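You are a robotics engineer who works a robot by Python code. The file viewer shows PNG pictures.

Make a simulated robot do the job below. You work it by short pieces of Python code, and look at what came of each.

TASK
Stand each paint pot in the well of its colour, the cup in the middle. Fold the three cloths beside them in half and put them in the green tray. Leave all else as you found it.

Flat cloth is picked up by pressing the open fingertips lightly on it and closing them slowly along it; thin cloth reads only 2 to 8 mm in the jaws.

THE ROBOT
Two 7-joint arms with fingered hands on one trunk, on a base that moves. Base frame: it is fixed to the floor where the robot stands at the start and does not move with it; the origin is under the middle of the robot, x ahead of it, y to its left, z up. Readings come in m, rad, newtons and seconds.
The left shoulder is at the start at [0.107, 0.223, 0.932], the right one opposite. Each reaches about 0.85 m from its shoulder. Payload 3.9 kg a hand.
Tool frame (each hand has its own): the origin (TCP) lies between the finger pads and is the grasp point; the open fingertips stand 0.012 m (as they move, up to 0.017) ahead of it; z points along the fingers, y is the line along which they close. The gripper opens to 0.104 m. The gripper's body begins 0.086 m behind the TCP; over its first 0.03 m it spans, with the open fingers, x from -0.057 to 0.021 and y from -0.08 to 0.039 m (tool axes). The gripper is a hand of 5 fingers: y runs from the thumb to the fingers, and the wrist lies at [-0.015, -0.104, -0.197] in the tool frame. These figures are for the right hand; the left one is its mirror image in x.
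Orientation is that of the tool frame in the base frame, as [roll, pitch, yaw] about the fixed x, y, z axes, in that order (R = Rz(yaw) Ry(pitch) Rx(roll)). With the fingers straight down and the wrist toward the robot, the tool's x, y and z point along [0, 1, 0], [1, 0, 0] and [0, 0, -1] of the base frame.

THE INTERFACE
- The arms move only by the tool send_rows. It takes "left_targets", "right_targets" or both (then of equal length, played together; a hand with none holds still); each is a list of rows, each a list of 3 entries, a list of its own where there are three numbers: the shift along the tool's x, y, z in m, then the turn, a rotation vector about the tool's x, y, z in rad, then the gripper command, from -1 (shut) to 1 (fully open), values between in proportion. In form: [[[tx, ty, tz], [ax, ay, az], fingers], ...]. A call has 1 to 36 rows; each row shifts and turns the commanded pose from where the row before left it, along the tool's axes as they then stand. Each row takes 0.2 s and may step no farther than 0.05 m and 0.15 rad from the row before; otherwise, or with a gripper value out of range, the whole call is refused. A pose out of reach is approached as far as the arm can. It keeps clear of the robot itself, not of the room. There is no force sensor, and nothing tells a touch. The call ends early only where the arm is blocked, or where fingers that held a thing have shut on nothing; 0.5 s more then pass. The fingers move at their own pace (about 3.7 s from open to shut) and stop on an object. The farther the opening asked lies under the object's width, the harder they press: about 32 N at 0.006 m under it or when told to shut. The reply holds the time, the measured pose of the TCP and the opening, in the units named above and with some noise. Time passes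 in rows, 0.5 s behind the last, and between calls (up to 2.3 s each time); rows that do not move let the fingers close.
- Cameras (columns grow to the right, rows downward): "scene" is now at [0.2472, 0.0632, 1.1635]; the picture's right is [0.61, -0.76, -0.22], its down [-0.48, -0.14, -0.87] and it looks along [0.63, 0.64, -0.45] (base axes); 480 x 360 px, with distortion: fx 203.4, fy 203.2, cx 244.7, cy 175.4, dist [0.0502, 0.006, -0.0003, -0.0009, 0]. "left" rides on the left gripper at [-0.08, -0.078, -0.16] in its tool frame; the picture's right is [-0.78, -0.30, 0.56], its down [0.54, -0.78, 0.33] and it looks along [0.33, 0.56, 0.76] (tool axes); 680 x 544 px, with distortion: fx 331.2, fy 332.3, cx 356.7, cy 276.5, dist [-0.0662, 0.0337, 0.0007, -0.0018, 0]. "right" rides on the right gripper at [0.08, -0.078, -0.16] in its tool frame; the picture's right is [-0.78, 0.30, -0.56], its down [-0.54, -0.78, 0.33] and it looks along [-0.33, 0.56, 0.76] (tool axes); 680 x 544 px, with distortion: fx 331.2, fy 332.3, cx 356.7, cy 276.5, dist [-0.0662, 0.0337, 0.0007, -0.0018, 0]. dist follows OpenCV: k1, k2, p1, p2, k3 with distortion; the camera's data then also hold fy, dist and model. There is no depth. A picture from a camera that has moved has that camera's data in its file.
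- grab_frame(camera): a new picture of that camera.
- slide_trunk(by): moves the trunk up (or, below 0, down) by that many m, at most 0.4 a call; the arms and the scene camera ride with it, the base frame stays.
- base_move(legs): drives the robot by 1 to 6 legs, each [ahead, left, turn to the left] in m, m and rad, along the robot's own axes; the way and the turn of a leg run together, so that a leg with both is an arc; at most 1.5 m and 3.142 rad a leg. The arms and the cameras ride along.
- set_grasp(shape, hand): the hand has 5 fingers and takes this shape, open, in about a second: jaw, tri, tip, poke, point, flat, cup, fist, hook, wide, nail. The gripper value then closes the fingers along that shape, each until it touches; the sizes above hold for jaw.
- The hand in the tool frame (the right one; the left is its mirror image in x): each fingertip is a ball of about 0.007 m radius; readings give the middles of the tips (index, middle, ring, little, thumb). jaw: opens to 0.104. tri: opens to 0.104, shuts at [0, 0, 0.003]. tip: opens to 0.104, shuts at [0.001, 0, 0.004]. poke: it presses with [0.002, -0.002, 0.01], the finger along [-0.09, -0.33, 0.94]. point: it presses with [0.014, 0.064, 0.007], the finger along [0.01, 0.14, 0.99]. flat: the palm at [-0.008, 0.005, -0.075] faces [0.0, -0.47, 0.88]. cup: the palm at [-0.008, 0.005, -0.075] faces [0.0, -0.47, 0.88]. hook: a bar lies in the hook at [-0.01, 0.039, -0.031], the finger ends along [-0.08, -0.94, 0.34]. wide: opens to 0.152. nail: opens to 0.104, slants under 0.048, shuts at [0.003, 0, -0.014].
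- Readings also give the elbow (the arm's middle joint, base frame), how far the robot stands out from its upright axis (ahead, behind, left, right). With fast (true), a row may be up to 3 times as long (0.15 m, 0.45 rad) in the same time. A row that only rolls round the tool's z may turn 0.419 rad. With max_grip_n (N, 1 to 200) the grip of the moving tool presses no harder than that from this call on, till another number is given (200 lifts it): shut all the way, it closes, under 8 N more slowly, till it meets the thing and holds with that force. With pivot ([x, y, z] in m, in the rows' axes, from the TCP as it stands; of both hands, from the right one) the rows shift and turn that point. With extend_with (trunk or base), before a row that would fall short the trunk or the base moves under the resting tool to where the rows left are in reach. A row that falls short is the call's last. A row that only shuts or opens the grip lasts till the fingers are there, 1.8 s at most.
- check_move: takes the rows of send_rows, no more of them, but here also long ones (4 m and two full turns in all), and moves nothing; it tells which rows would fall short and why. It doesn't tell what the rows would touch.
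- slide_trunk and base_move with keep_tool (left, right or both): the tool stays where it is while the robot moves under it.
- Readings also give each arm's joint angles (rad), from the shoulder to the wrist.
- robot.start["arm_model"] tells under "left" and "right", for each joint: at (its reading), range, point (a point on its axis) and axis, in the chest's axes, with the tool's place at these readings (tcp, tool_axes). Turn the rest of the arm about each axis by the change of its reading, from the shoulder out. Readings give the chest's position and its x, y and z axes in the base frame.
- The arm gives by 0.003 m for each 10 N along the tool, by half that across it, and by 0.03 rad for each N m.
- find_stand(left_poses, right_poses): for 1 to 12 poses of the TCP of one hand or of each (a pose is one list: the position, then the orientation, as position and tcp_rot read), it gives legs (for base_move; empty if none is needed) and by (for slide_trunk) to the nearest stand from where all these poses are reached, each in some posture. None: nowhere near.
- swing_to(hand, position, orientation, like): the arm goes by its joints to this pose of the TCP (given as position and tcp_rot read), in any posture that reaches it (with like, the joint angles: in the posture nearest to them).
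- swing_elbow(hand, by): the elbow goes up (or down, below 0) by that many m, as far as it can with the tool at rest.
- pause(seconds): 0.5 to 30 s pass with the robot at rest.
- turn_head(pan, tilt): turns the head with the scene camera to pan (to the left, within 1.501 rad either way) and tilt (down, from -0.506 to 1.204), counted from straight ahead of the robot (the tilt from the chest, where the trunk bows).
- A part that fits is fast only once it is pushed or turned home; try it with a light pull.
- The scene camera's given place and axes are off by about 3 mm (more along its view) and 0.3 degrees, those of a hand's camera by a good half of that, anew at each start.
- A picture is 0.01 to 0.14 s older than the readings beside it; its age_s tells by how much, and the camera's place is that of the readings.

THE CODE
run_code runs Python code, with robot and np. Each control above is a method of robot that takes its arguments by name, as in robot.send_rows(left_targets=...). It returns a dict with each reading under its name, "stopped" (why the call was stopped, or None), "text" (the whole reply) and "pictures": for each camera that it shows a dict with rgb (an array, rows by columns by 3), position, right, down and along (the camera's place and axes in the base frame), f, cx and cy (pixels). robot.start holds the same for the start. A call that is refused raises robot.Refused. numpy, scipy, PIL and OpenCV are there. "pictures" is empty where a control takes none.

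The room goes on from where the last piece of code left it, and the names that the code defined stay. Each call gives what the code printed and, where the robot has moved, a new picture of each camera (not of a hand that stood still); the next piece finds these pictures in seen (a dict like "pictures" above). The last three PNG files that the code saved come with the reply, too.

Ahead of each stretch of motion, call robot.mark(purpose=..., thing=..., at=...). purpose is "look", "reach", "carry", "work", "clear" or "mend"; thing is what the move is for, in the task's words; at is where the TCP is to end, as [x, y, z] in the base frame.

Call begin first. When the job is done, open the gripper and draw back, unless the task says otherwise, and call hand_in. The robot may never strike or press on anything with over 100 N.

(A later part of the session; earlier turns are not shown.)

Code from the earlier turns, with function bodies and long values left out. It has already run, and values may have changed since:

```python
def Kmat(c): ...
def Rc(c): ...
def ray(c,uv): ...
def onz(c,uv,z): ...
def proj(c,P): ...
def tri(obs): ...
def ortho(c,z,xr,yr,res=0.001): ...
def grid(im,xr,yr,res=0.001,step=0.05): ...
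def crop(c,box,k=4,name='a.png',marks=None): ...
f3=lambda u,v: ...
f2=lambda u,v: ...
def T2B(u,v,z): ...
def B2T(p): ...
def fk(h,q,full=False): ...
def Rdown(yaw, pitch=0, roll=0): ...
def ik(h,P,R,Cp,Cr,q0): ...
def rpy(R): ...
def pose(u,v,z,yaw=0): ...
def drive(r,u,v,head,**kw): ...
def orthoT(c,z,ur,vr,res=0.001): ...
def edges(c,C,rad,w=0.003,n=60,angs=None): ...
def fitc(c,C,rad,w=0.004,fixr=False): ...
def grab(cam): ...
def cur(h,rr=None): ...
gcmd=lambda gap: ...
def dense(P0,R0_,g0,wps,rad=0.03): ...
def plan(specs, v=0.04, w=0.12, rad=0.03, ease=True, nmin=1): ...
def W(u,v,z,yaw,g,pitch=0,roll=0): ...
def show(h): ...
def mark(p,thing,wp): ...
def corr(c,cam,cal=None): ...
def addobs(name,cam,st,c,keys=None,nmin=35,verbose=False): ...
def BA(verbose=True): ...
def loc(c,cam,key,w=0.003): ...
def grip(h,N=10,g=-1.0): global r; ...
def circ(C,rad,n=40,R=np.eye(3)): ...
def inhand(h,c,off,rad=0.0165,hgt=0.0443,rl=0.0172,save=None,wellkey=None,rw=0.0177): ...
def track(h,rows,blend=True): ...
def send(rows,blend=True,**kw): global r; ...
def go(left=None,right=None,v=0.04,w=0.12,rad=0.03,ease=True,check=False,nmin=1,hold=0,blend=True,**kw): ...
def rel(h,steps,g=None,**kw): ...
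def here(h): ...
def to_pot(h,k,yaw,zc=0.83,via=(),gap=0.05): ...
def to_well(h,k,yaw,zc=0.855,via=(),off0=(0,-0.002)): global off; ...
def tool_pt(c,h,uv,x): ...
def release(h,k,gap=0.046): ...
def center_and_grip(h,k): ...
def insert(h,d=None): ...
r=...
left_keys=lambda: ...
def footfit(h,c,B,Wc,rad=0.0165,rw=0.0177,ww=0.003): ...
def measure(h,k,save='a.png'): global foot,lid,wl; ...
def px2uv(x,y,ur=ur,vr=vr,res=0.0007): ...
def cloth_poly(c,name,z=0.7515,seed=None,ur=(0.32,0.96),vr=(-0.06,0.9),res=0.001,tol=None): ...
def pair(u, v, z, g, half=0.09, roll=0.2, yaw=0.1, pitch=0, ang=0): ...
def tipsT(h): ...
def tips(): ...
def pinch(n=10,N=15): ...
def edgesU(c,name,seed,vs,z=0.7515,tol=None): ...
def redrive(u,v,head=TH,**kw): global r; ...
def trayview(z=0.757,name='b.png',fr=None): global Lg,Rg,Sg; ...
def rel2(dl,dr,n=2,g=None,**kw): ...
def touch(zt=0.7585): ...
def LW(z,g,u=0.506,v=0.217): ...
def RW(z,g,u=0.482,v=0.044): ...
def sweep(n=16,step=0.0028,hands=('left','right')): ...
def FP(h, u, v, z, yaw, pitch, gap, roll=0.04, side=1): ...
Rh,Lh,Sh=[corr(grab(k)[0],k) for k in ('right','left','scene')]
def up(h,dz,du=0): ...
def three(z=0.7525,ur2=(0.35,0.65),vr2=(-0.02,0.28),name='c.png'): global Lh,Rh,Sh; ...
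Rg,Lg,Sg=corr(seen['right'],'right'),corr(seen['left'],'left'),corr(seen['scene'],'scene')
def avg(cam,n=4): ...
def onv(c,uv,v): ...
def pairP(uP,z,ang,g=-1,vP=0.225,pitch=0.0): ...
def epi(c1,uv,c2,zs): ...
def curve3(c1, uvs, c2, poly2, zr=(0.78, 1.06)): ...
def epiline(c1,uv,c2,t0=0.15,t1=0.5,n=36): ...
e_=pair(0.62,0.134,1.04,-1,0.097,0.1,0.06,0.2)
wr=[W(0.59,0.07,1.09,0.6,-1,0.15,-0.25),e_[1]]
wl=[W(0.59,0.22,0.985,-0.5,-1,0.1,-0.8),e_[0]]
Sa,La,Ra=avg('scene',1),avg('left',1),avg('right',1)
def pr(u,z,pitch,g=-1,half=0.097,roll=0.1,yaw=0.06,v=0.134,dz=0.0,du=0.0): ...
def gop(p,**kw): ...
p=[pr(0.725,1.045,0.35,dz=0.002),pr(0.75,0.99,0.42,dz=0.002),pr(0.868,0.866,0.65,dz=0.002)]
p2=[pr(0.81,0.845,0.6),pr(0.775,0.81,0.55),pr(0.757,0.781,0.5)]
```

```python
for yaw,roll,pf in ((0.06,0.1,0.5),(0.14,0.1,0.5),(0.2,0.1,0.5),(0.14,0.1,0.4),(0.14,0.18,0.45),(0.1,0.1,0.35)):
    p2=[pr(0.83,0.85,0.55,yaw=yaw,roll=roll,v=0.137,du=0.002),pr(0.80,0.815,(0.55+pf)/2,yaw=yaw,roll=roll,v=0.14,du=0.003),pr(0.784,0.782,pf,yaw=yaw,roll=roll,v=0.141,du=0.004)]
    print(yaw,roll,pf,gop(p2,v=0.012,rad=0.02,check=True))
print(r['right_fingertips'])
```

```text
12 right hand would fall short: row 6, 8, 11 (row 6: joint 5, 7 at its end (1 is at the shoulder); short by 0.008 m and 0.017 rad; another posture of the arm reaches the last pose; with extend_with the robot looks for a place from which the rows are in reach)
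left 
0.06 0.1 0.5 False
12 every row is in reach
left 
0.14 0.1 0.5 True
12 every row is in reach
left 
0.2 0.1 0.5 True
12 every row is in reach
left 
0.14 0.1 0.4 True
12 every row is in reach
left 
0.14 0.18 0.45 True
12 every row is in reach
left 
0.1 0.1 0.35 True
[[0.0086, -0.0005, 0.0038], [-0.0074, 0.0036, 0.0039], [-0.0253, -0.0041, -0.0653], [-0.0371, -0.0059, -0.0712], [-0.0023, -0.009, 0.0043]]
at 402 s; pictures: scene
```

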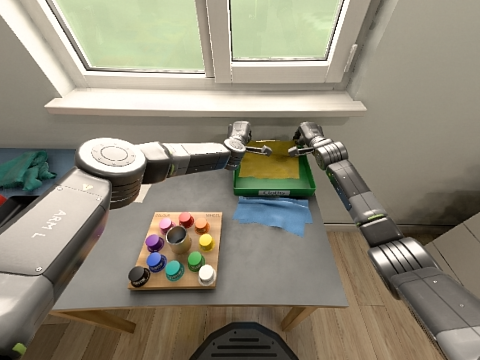

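```python
yaw,roll,pf=0.14,0.08,0.4
p2=[pr(0.83,0.85,0.55,yaw=yaw,roll=roll,v=0.137,du=0.002),pr(0.80,0.815,(0.55+pf)/2,yaw=yaw,roll=roll,v=0.14,du=0.003),pr(0.784,0.783,pf,yaw=yaw,roll=roll,v=0.141,du=0.004)]
mark('work','yellow cloth',p2[-1][0])
gop(p2,v=0.012,rad=0.02)
trayview()
```

```text
left t 404.7 uvz [0.7889 0.2379 0.7832] rot [ 0.004 -0.407 -0.153] gap 0.0 q [ 1.46  0.19 -2.03  1.17  0.24 -0.69  1.86] elb [0.46 0.51 1.07] stop None
right t 404.7 uvz [0.7806 0.0445 0.7831] rot [ 0.165 -0.372  0.129] gap 0.0 q [ 0.71  0.5  -0.67  1.37 -2.75  0.65 -2.65] elb [ 0.34 -0.13  0.91] stop None
at 405 s; pictures: scene, right, left, b.png
```

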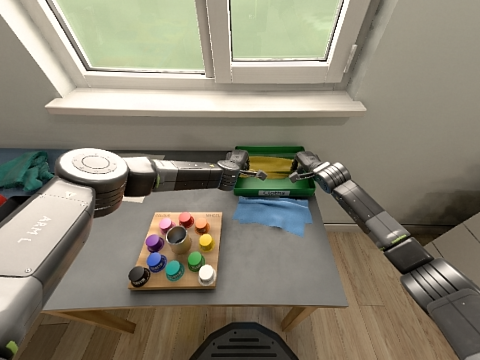

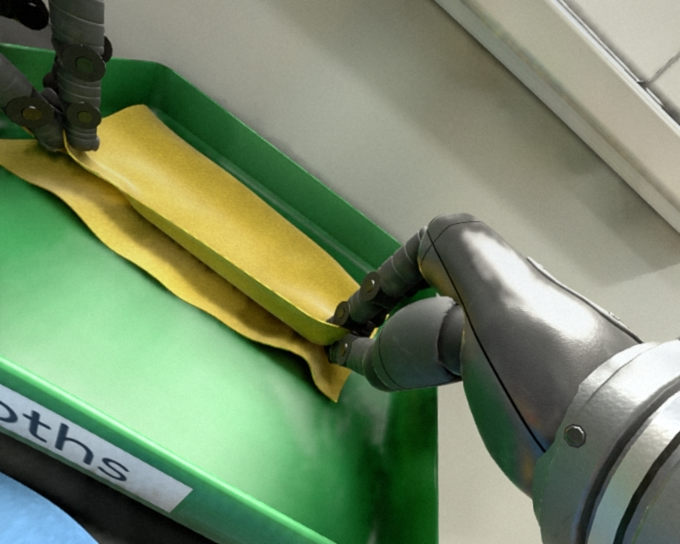

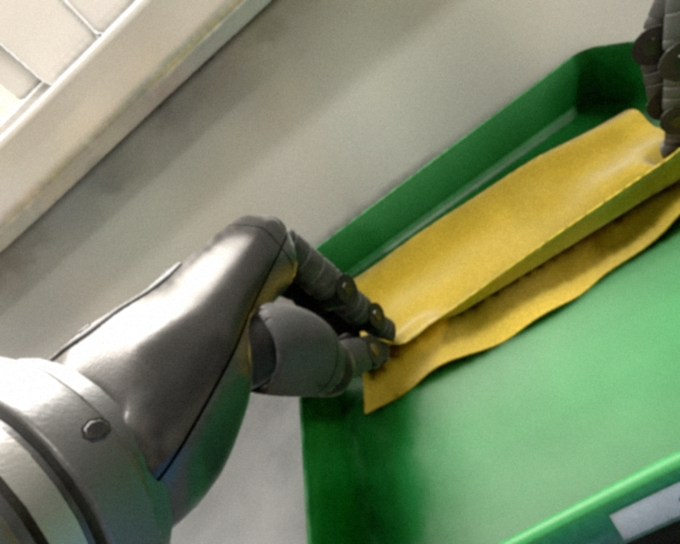

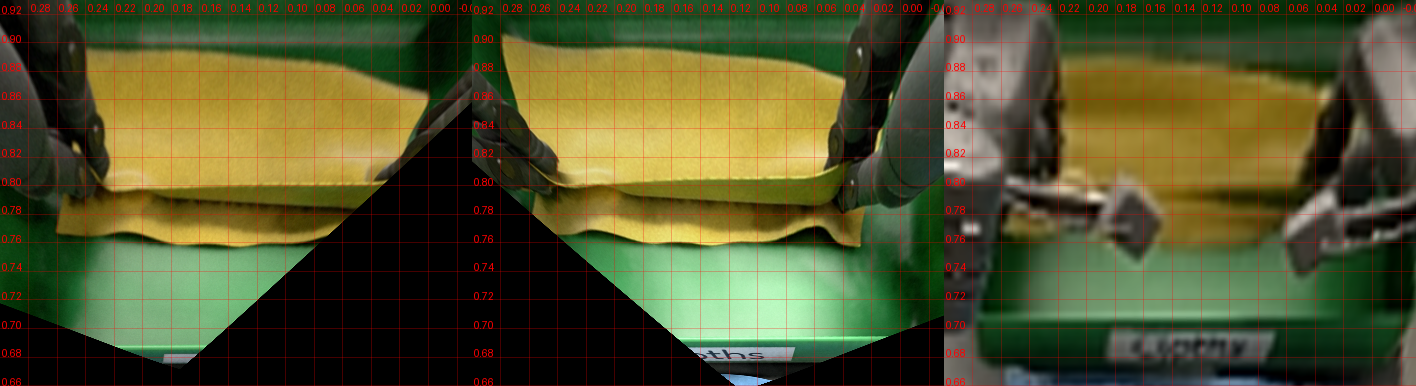

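```python
La,Ra,Sa=avg('left',3),avg('right',3),avg('scene',3)
crop(La,(330,80,680,430),3,'a.png');crop(Ra,(0,80,400,420),3,'b.png')
top_R=[(66,148),(90,170),(130,198),(200,240),(260,280),(310,315),(335,325)]
top_L=[(392,343),(410,340),(445,315),(520,268),(600,216),(660,170),(680,155)]
print(curve3(Ra,top_R[1:-1],La,top_L))
fold_R=[(143,104),(180,140),(240,187),(300,228),(340,262),(360,286)]
fold_L=[(354,277),(420,235),(500,180),(540,155),(590,132),(637,109)]
print(curve3(Ra,fold_R,La,fold_L))
for o in ([(La,(364,414)),(Ra,(0,143))],):
    pass
print(B2T(onz(La,np.array([364,414.]),0.757)),B2T(onz(Ra,np.array([336,404.]),0.757)))
for z in (0.76,0.77,0.78,0.79): print(z,B2T(onz(La,np.array([637,109.]),z)),B2T(onz(Ra,np.array([143,104.]),z)))
```

```text
[[0.7984 0.2246 0.7583 0.0682]
 [0.7667 0.1767 0.787  0.0723]
 [0.7311 0.1249 0.8221 0.3797]
 [0.738  0.0999 0.817  0.2475]
 [0.7639 0.0718 0.7944 5.1222]]
[[0.7561 0.1748 0.8394 0.0555]
 [0.7181 0.1362 0.8583 0.2302]
 [0.9932 0.2035 0.6957 0.0155]
 [0.8556 0.1072 0.7789 2.8684]
 [0.9872 0.054  0.6978 2.5996]
 [0.8843 0.037  0.751  0.075 ]]
[0.7674 0.2614 0.757 ] [0.7566 0.0282 0.757 ]
0.76 [0.8537 0.0047 0.76  ] [0.8995 0.2752 0.76  ]
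0.77 [0.8397 0.0175 0.77  ] [0.8815 0.2626 0.77  ]
0.78 [0.8257 0.0302 0.78  ] [0.8634 0.2499 0.78  ]
0.79 [0.8116 0.043  0.79  ] [0.8453 0.2373 0.79  ]
at 405 s; pictures: a.png, b.png
```

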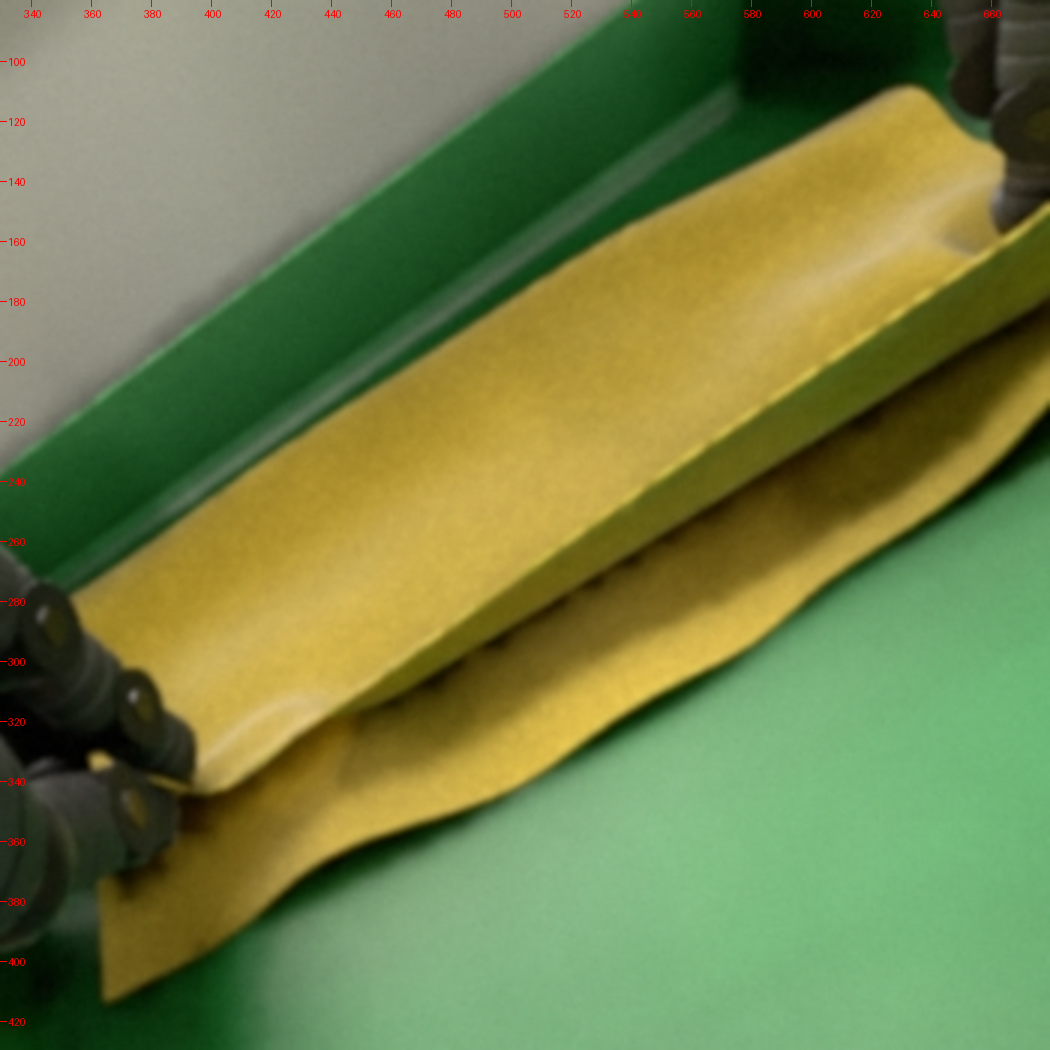

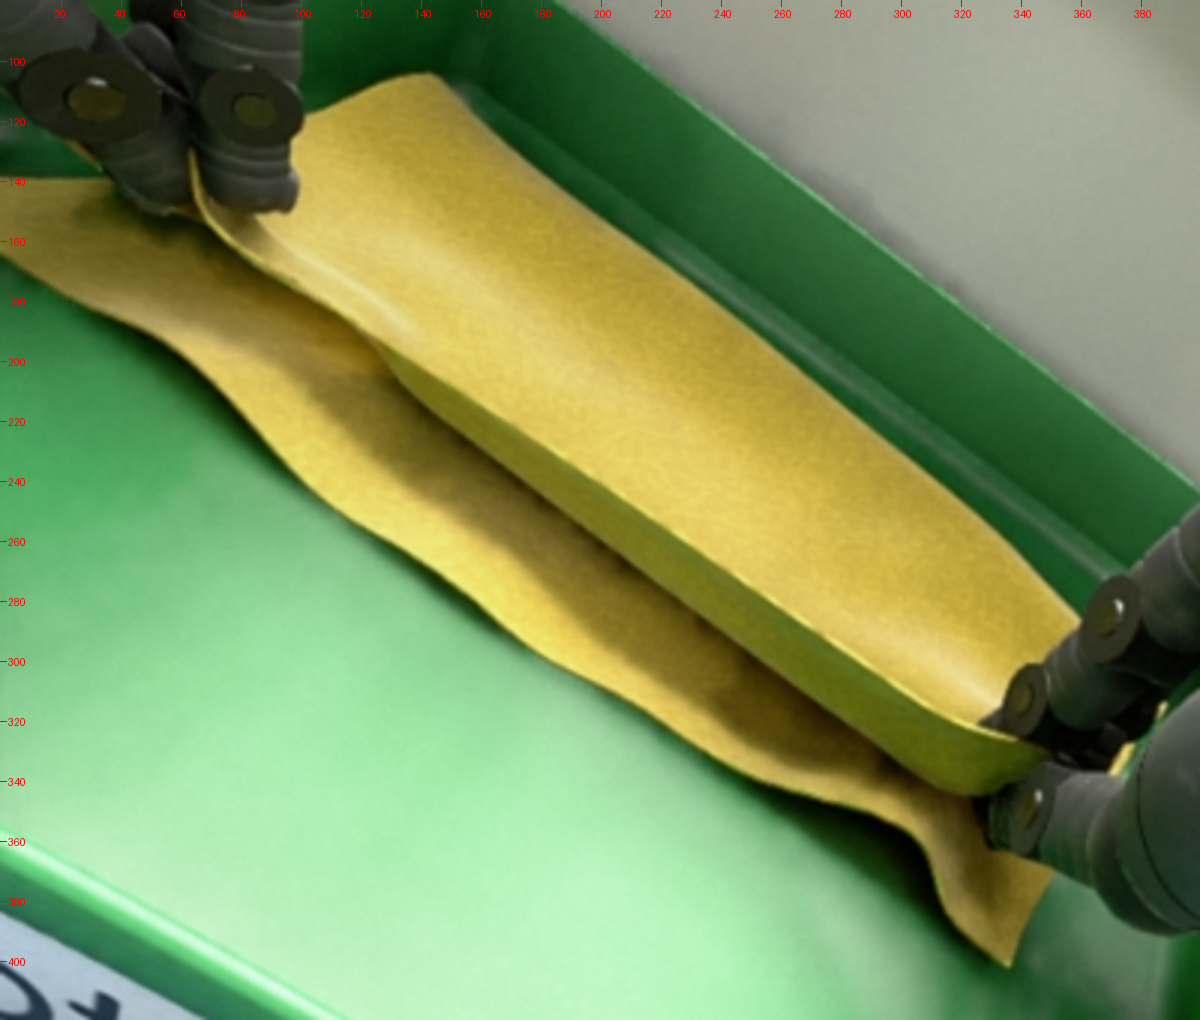

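```python
k=dict(yaw=0.12,roll=0.08)
p=[pr(0.79,0.87,0.4,v=0.139,**k),pr(0.765,0.98,0.3,v=0.134,**k),pr(0.712,1.0,0.2,v=0.132,dz=0.002,**k)]
mark('mend','yellow cloth',p[-1][0])
gop(p,v=0.018,rad=0.04,hold=3)
La,Ra,Sa=avg('left',1),avg('right',1),avg('scene',1)
crop(Sa,(215,110,355,210),7,'c.png')
```

```text
left t 408.5 uvz [0.7124 0.2286 1.0022] rot [-0.032 -0.213 -0.122] gap 0.0 q [ 2.01  0.3  -1.96  1.61  1.05 -0.96  1.48] elb [0.44 0.54 1.25] stop None
right t 408.5 uvz [0.7123 0.0347 0.9981] rot [ 0.124 -0.181  0.114] gap 0.0 q [ 1.08  0.68 -0.65  1.78 -2.39  1.4  -2.55] elb [ 0.38 -0.18  1.01] stop None
at 410 s; pictures: scene, right, left, c.png
```

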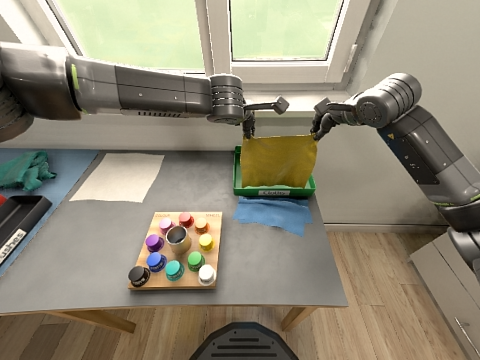

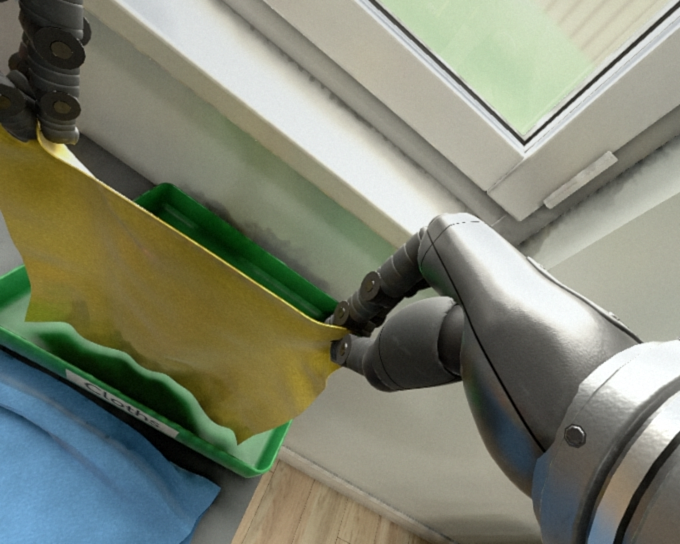

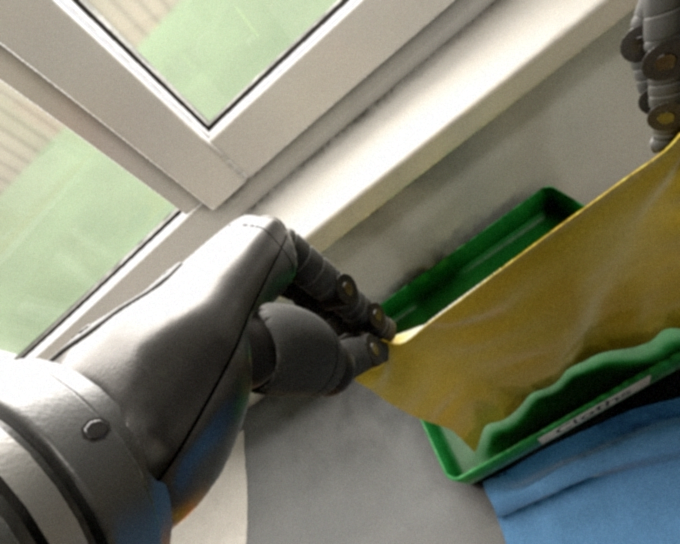

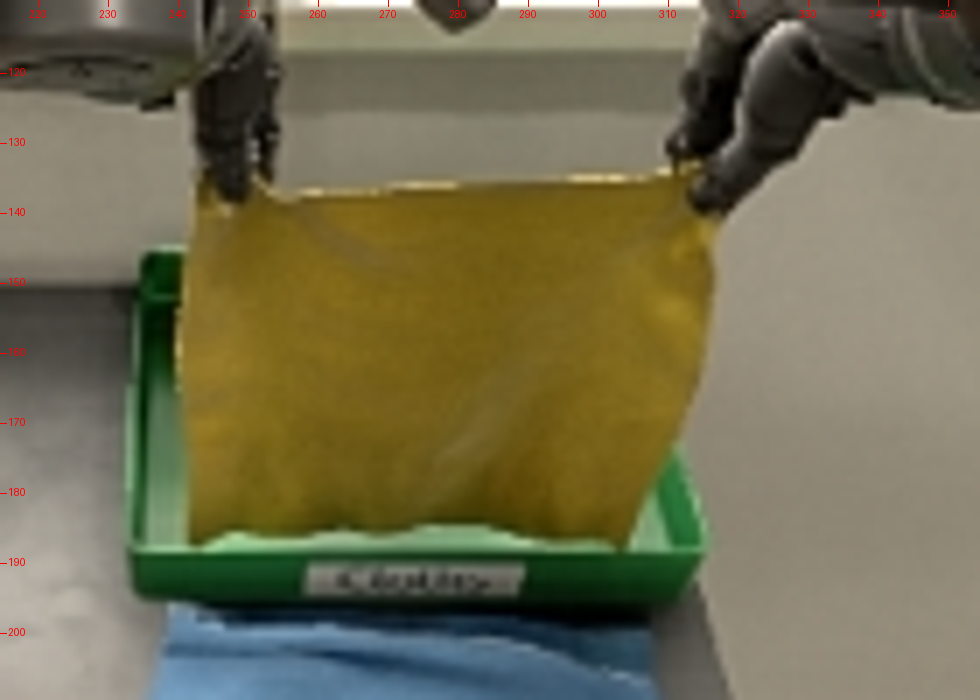

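```python
for o in ([(La,(474,450)),(Sa,(242,187.5))],[(Ra,(238,446)),(Sa,(304,188))]):
    P,e=tri([(c,np.array(uv,float)) for c,uv in o]);print(B2T(P),e)
k=dict(yaw=0.12,roll=0.08,v=0.132,dz=0.002)
p=[pr(0.722,0.982,0.22,**k),pr(0.78,0.958,0.35,**k),pr(0.874,0.874,0.65,**k)]
mark('work','yellow cloth',p[-1][0])
gop(p,v=0.011,rad=0.015)
trayview()
crop(Sg,(215,110,355,210),7,'c.png')
```

```text
[0.6956 0.2449 0.7752] [0.1, 0.0]
[0.6936 0.0201 0.7763] [0.2, 0.1]
left t 415.0 uvz [0.8739 0.2289 0.8756] rot [ 0.08  -0.646 -0.172] gap 0.0 q [ 1.51  0.1  -1.97  0.92  0.05 -0.61  1.96] elb [0.47 0.47 1.09] stop None
right t 415.0 uvz [0.8742 0.0347 0.8718] rot [ 0.228 -0.617  0.077] gap 0.0 q [ 0.94  0.45 -0.74  1.11 -2.8   0.4  -2.6 ] elb [ 0.39 -0.11  0.96] stop None
at 415 s; pictures: scene, right, left, b.png, c.png
```

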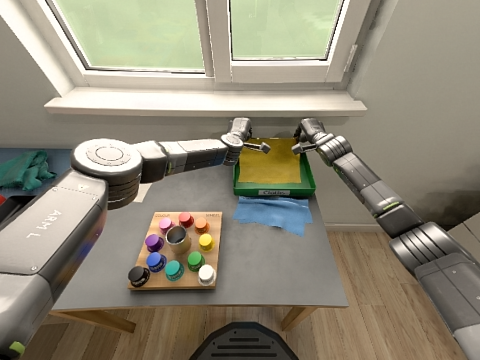

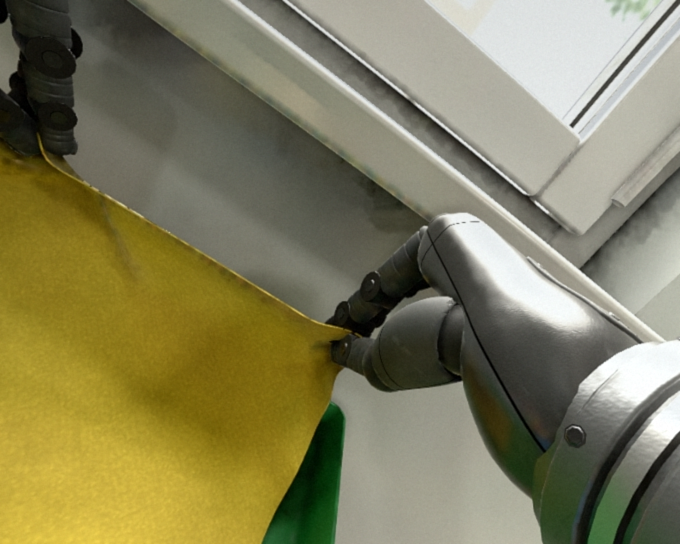

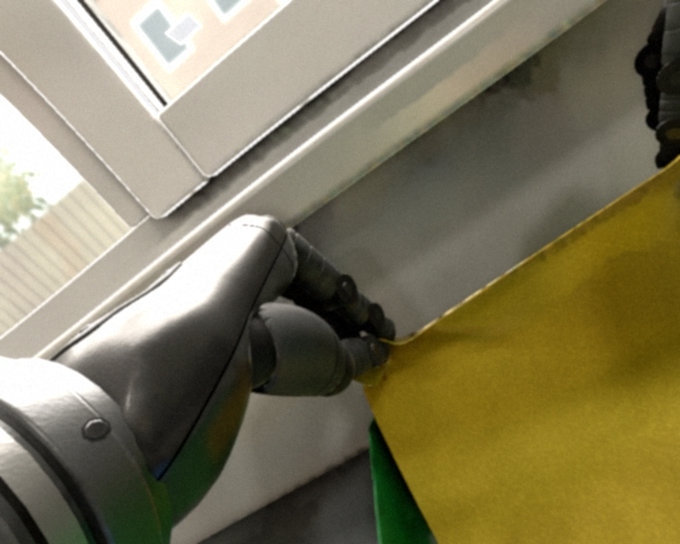

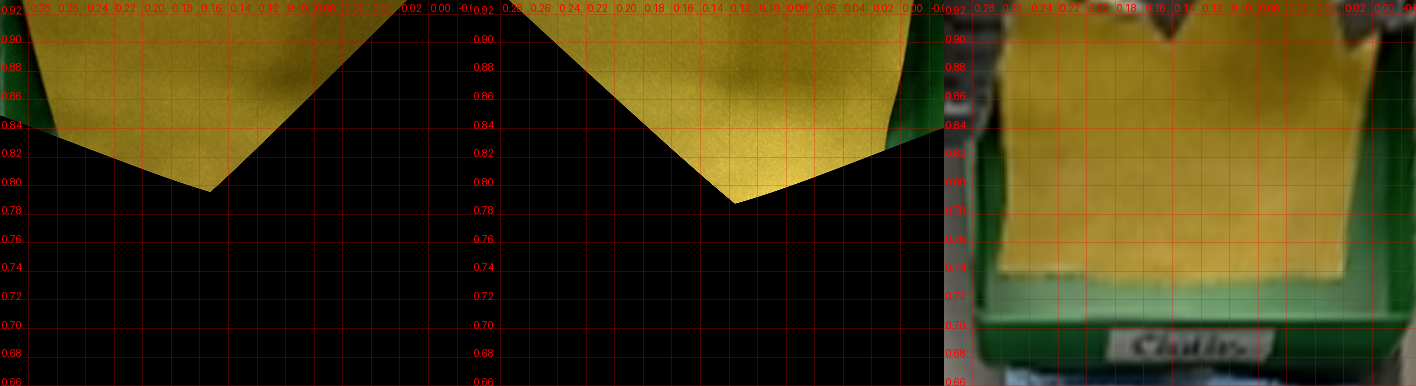

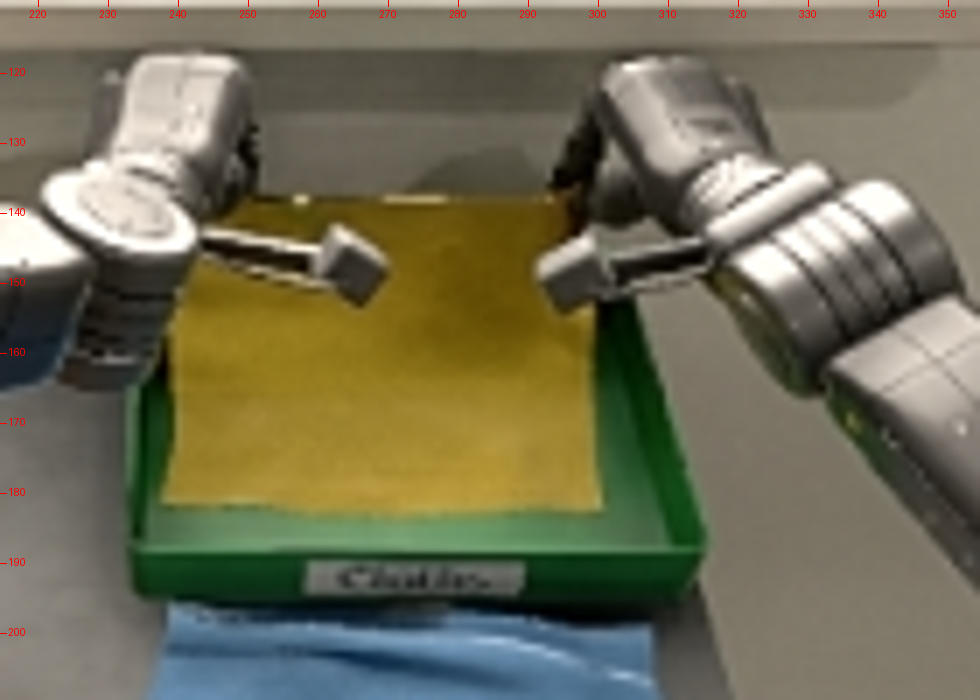

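```python
k=dict(yaw=0.14,roll=0.08)
p2=[pr(0.83,0.865,0.55,v=0.135,dz=0.001,**k),pr(0.78,0.83,0.47,v=0.139,**k),pr(0.757,0.783,0.4,v=0.14,du=0.001,**k)]
mark('work','yellow cloth',p2[-1][0])
gop(p2,v=0.012,rad=0.025)
trayview()
```

```text
left t 418.5 uvz [0.758  0.2368 0.7826] rot [ 0.011 -0.413 -0.159] gap 0.0 q [ 1.47  0.24 -2.03  1.33  0.18 -0.8   1.91] elb [0.46 0.52 1.07] stop None
right t 418.5 uvz [0.7556 0.0429 0.7826] rot [ 0.168 -0.379  0.123] gap 0.0 q [ 0.68  0.59 -0.75  1.49 -2.81  0.66 -2.49] elb [ 0.32 -0.16  0.92] stop None
at 418 s; pictures: scene, right, left, b.png
```

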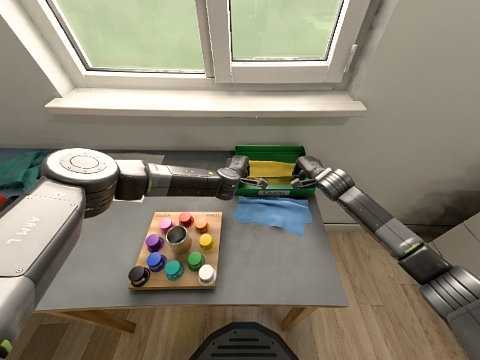

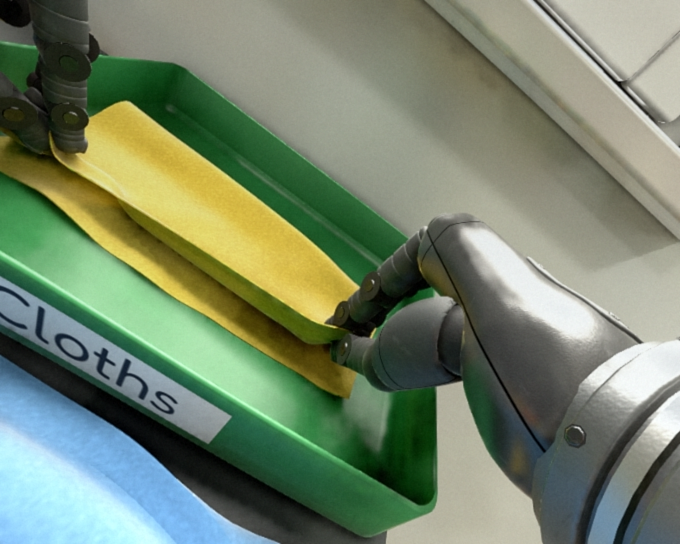

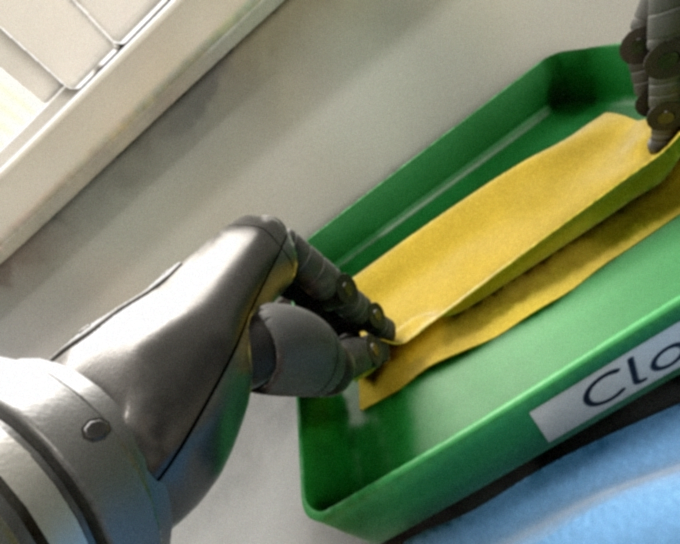

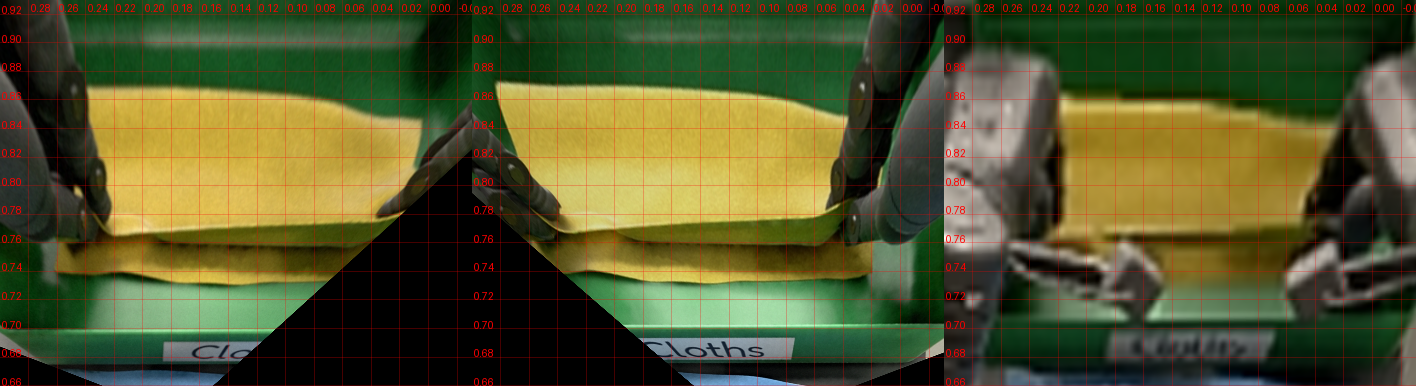

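```python
k=dict(yaw=0.14,roll=0.08,v=0.14)
g=gcmd(0.026)
mark('clear','yellow cloth',pr(0.66,0.90,0.2)[0])
gop([pr(0.755,0.784,0.4,g=g,**k)],v=0.01,hold=2)
gop([pr(0.748,0.83,0.38,g=g,**k),pr(0.66,0.90,0.15,g=gcmd(0.04),yaw=0.14,roll=0.08,v=0.137)],v=0.016,rad=0.03)
trayview();three(0.755,(0.48,0.70),(-0.02,0.31))
```

```text
left t 420.2 uvz [0.7558 0.2375 0.7844] rot [ 0.01  -0.411 -0.159] gap 0.0265 q [ 1.48  0.24 -2.05  1.34  0.19 -0.8   1.93] elb [0.46 0.52 1.08] stop None
right t 420.2 uvz [0.7542 0.0434 0.7846] rot [ 0.169 -0.367  0.123] gap 0.0272 q [ 0.69  0.6  -0.75  1.5  -2.8   0.68 -2.49] elb [ 0.32 -0.16  0.92] stop None
left t 423.0 uvz [0.6601 0.2341 0.8999] rot [-0.041 -0.164 -0.144] gap 0.0393 q [ 1.84  0.34 -2.    1.78  0.8  -1.    1.68] elb [0.46 0.55 1.19] stop None
right t 423.0 uvz [0.659  0.0401 0.9014] rot [ 0.107 -0.133  0.139] gap 0.0405 q [ 0.84  0.78 -0.7   1.95 -2.46  1.29 -2.45] elb [ 0.33 -0.21  0.97] stop None
at 423 s; pictures: scene, right, left, b.png, c.png
```

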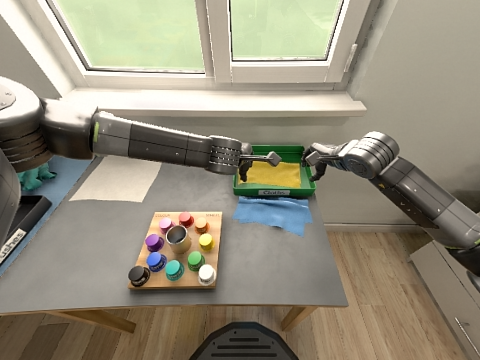

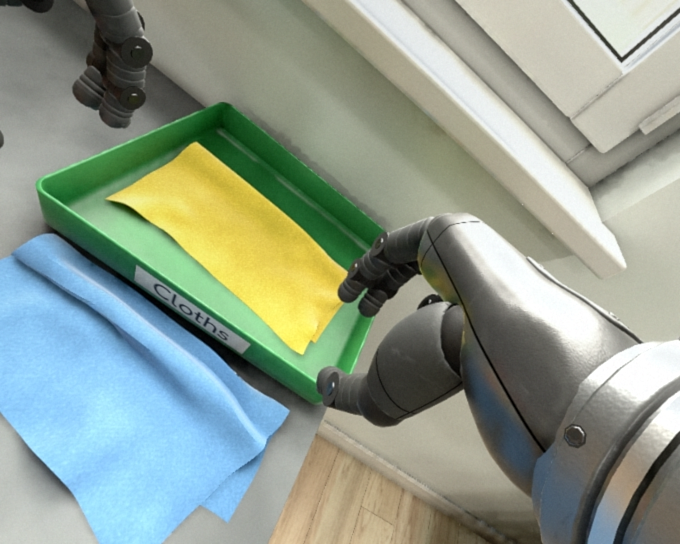

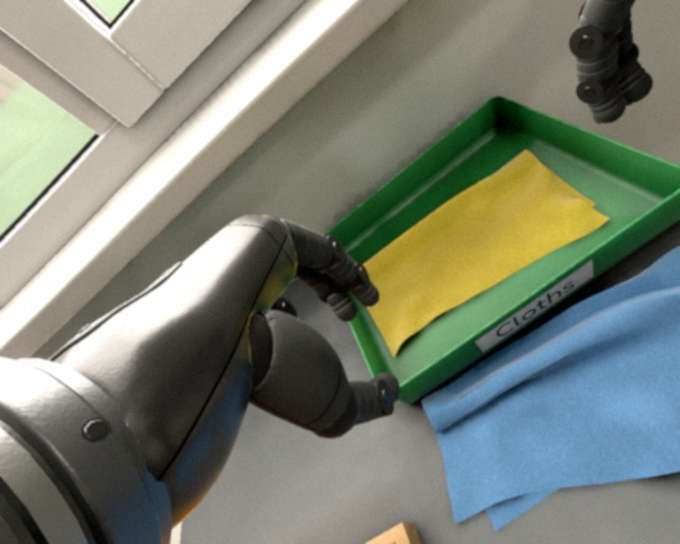

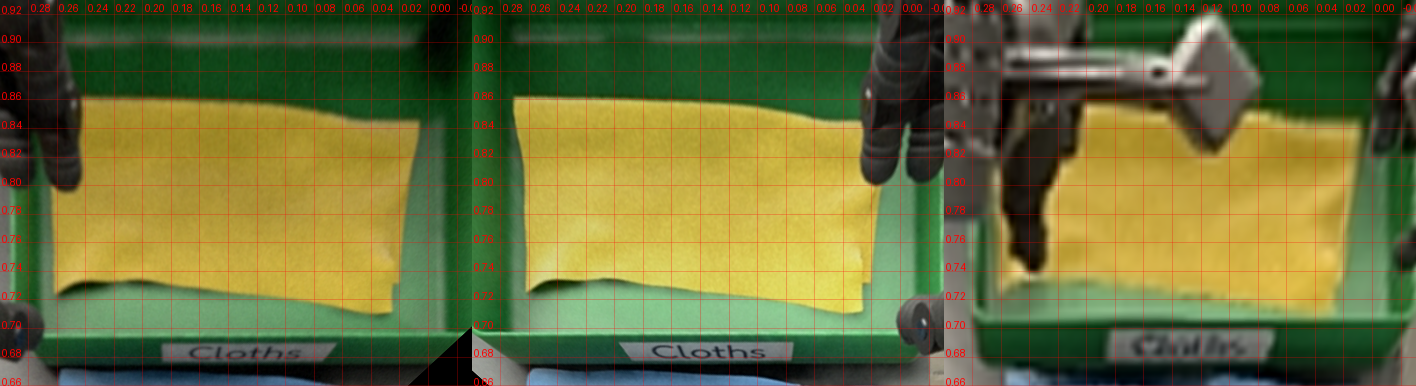

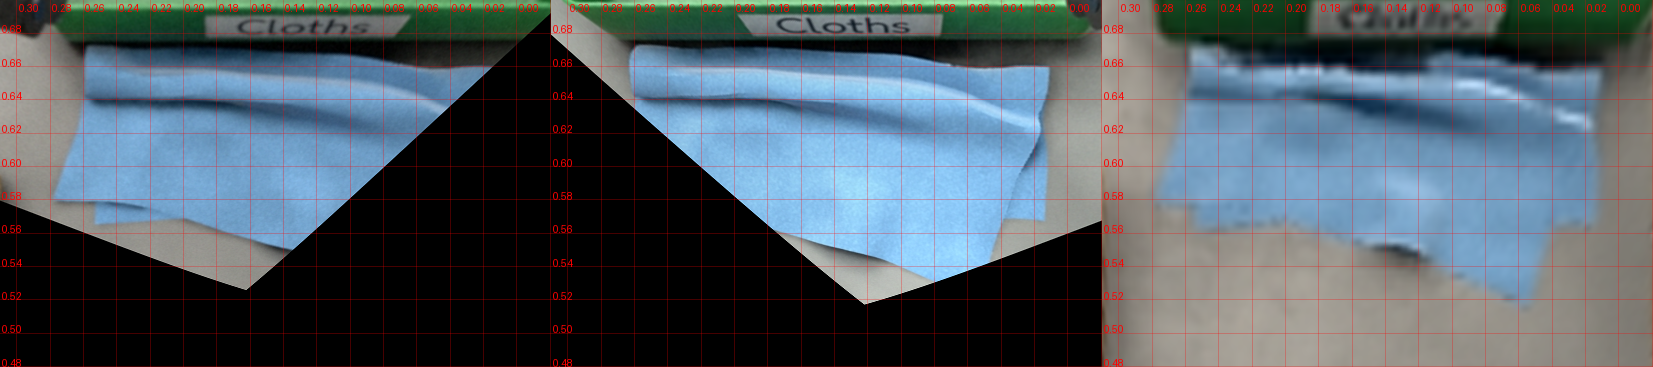

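```python
La,Ra,Sa=avg('left',4),avg('right',4),avg('scene',6)
crop(Ra,(130,330,320,544),5,'b.png');crop(Sa,(260,190,320,245),16,'c.png');crop(La,(410,230,680,544),3,'a.png')
```

```text
at 423 s; pictures: b.png, c.png, a.png
```

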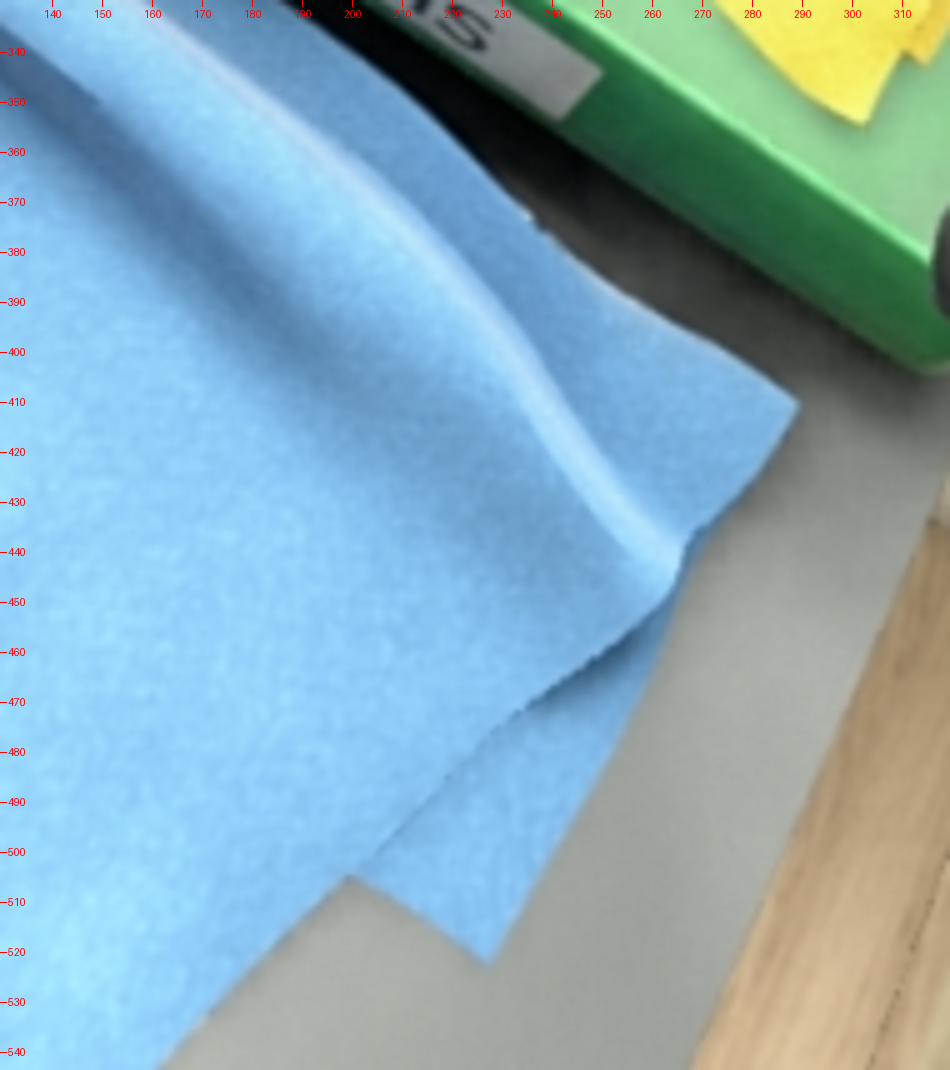

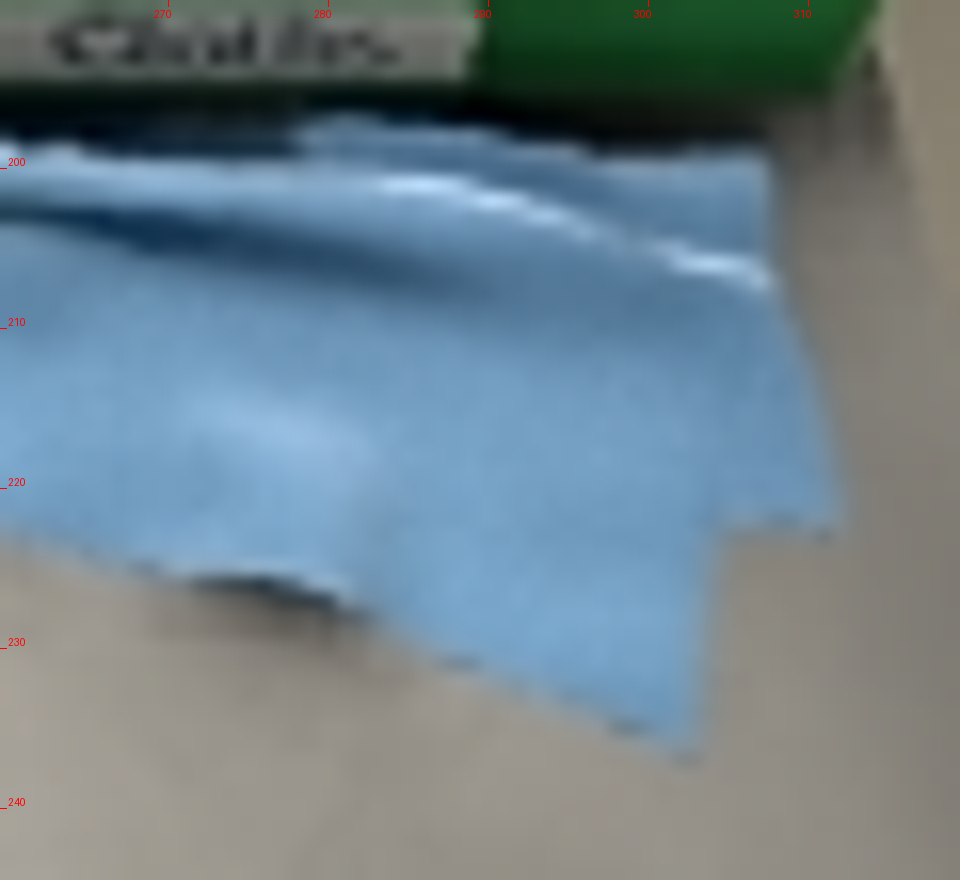

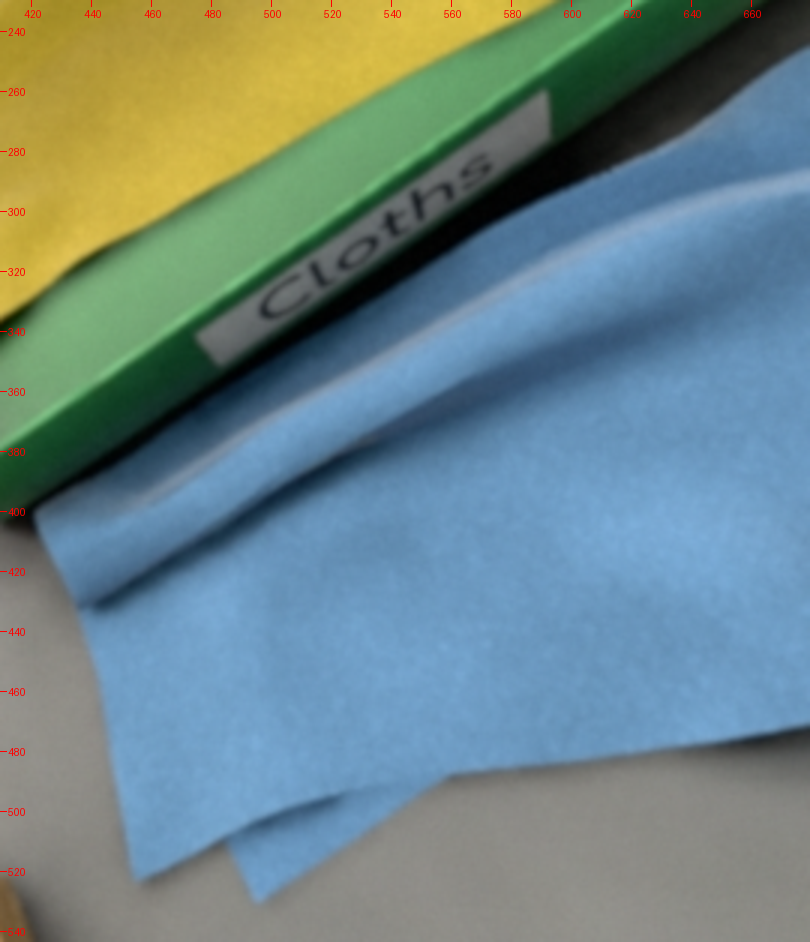

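```python
for o in ([(Ra,(265,444)),(Sa,(307.5,207))],[(Ra,(289,410)),(Sa,(307.5,199))],[(Ra,(227,522)),(Sa,(312,223))]):
    P,e=tri([(c,np.array(uv,float)) for c,uv in o]);print(B2T(P),e)
print(curve3(Ra,[(255,433),(240,410),(222,386),(200,366),(170,342)],Sa,[(307.5,207),(303,205.8),(297,204),(291,202),(285,200.8),(270,200.5),(260,200)]))
print(curve3(Ra,[(240,410),(222,386),(200,366),(170,342)],La,[(720,287),(680,289),(650,294),(620,305),(580,324),(520,357)]))
print(curve3(Sa,[(291,202),(285,200.8),(275,200.5)],La,[(680,289),(650,294),(620,305),(580,324),(520,357)]))
```

```text
[0.6252 0.017  0.7552] [0.2, 0.1]
[0.6599 0.0109 0.7547] [1.0, 0.3]
[0.5685 0.0123 0.7465] [0.1, 0.0]
[[0.6279 0.0293 0.7568 0.0161]
 [0.6376 0.05   0.7544 0.0105]
 [0.6452 0.0742 0.7569 0.0675]
 [0.6484 0.0989 0.7586 0.0361]
 [0.6529 0.1309 0.7535 0.0908]]
[[0.6379 0.0499 0.7535 0.1378]
 [0.647  0.0739 0.7515 0.0742]
 [0.6479 0.0988 0.76   0.0492]
 [0.6328 0.1233 0.8111 0.0979]]
[[0.6435 0.0718 0.7585 0.1243]
 [0.6465 0.0928 0.7612 0.1216]
 [0.6539 0.1263 0.7523 0.1852]]
at 423 s; pictures: none, as the robot has not moved
```

```python
gap=0.066
a=FP('right',0.532,0.079,0.775,-0.08,0.14,gap,0.04,-1)
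wr=[(a[0]+T2B(0.02,0,0.05),a[1],a[2]),a]
wl=[W(0.60,0.26,0.89,-0.14,gcmd(0.04),0.05,-0.15),W(0.55,0.275,0.87,-0.14,gcmd(0.04),0,-0.25)]
mark('reach','blue cloth',a)
go(left=wl,right=wr,v=0.025,rad=0.03)
three(0.7525,(0.48,0.66),(0.0,0.18));tips()
Q=cloth_poly(Rh,'blue',0.7525,(0.56,0.12),res=0.0005);k=np.argmin(Q@np.array([1,0.5]));print(Q[k])
Q=cloth_poly(Lh,'blue',0.7525,(0.58,0.14),res=0.0005);k=np.argmin(Q@np.array([1,0.5]));print(Q[k])
```

```text
left t 425.0 uvz [0.5497 0.2756 0.8701] rot [-0.246 -0.052 -0.135] gap 0.0393 q [ 1.78  0.61 -2.02  2.15  0.73 -0.97  1.84] elb [0.42 0.63 1.17] stop None
right t 425.0 uvz [0.57   0.076  0.7851] rot [ 0.068 -0.126 -0.079] gap 0.063 q [ 1.24  0.85 -1.73  2.13 -2.86  1.28 -1.47] elb [ 0.36 -0.22  1.04] stop None
left cmd [0.55   0.2751 0.87  ] tips [0.5759 0.2623 0.8685 0.5766 0.2786 0.8648 0.5216 0.279  0.867 ]
right cmd [0.571  0.0758 0.7838] tips [0.6107 0.0822 0.7866 0.6092 0.0651 0.7859 0.5303 0.0787 0.7768]
[0.519  0.0545]
[0.519 0.054]
at 425 s; pictures: scene, right, left, c.png
```

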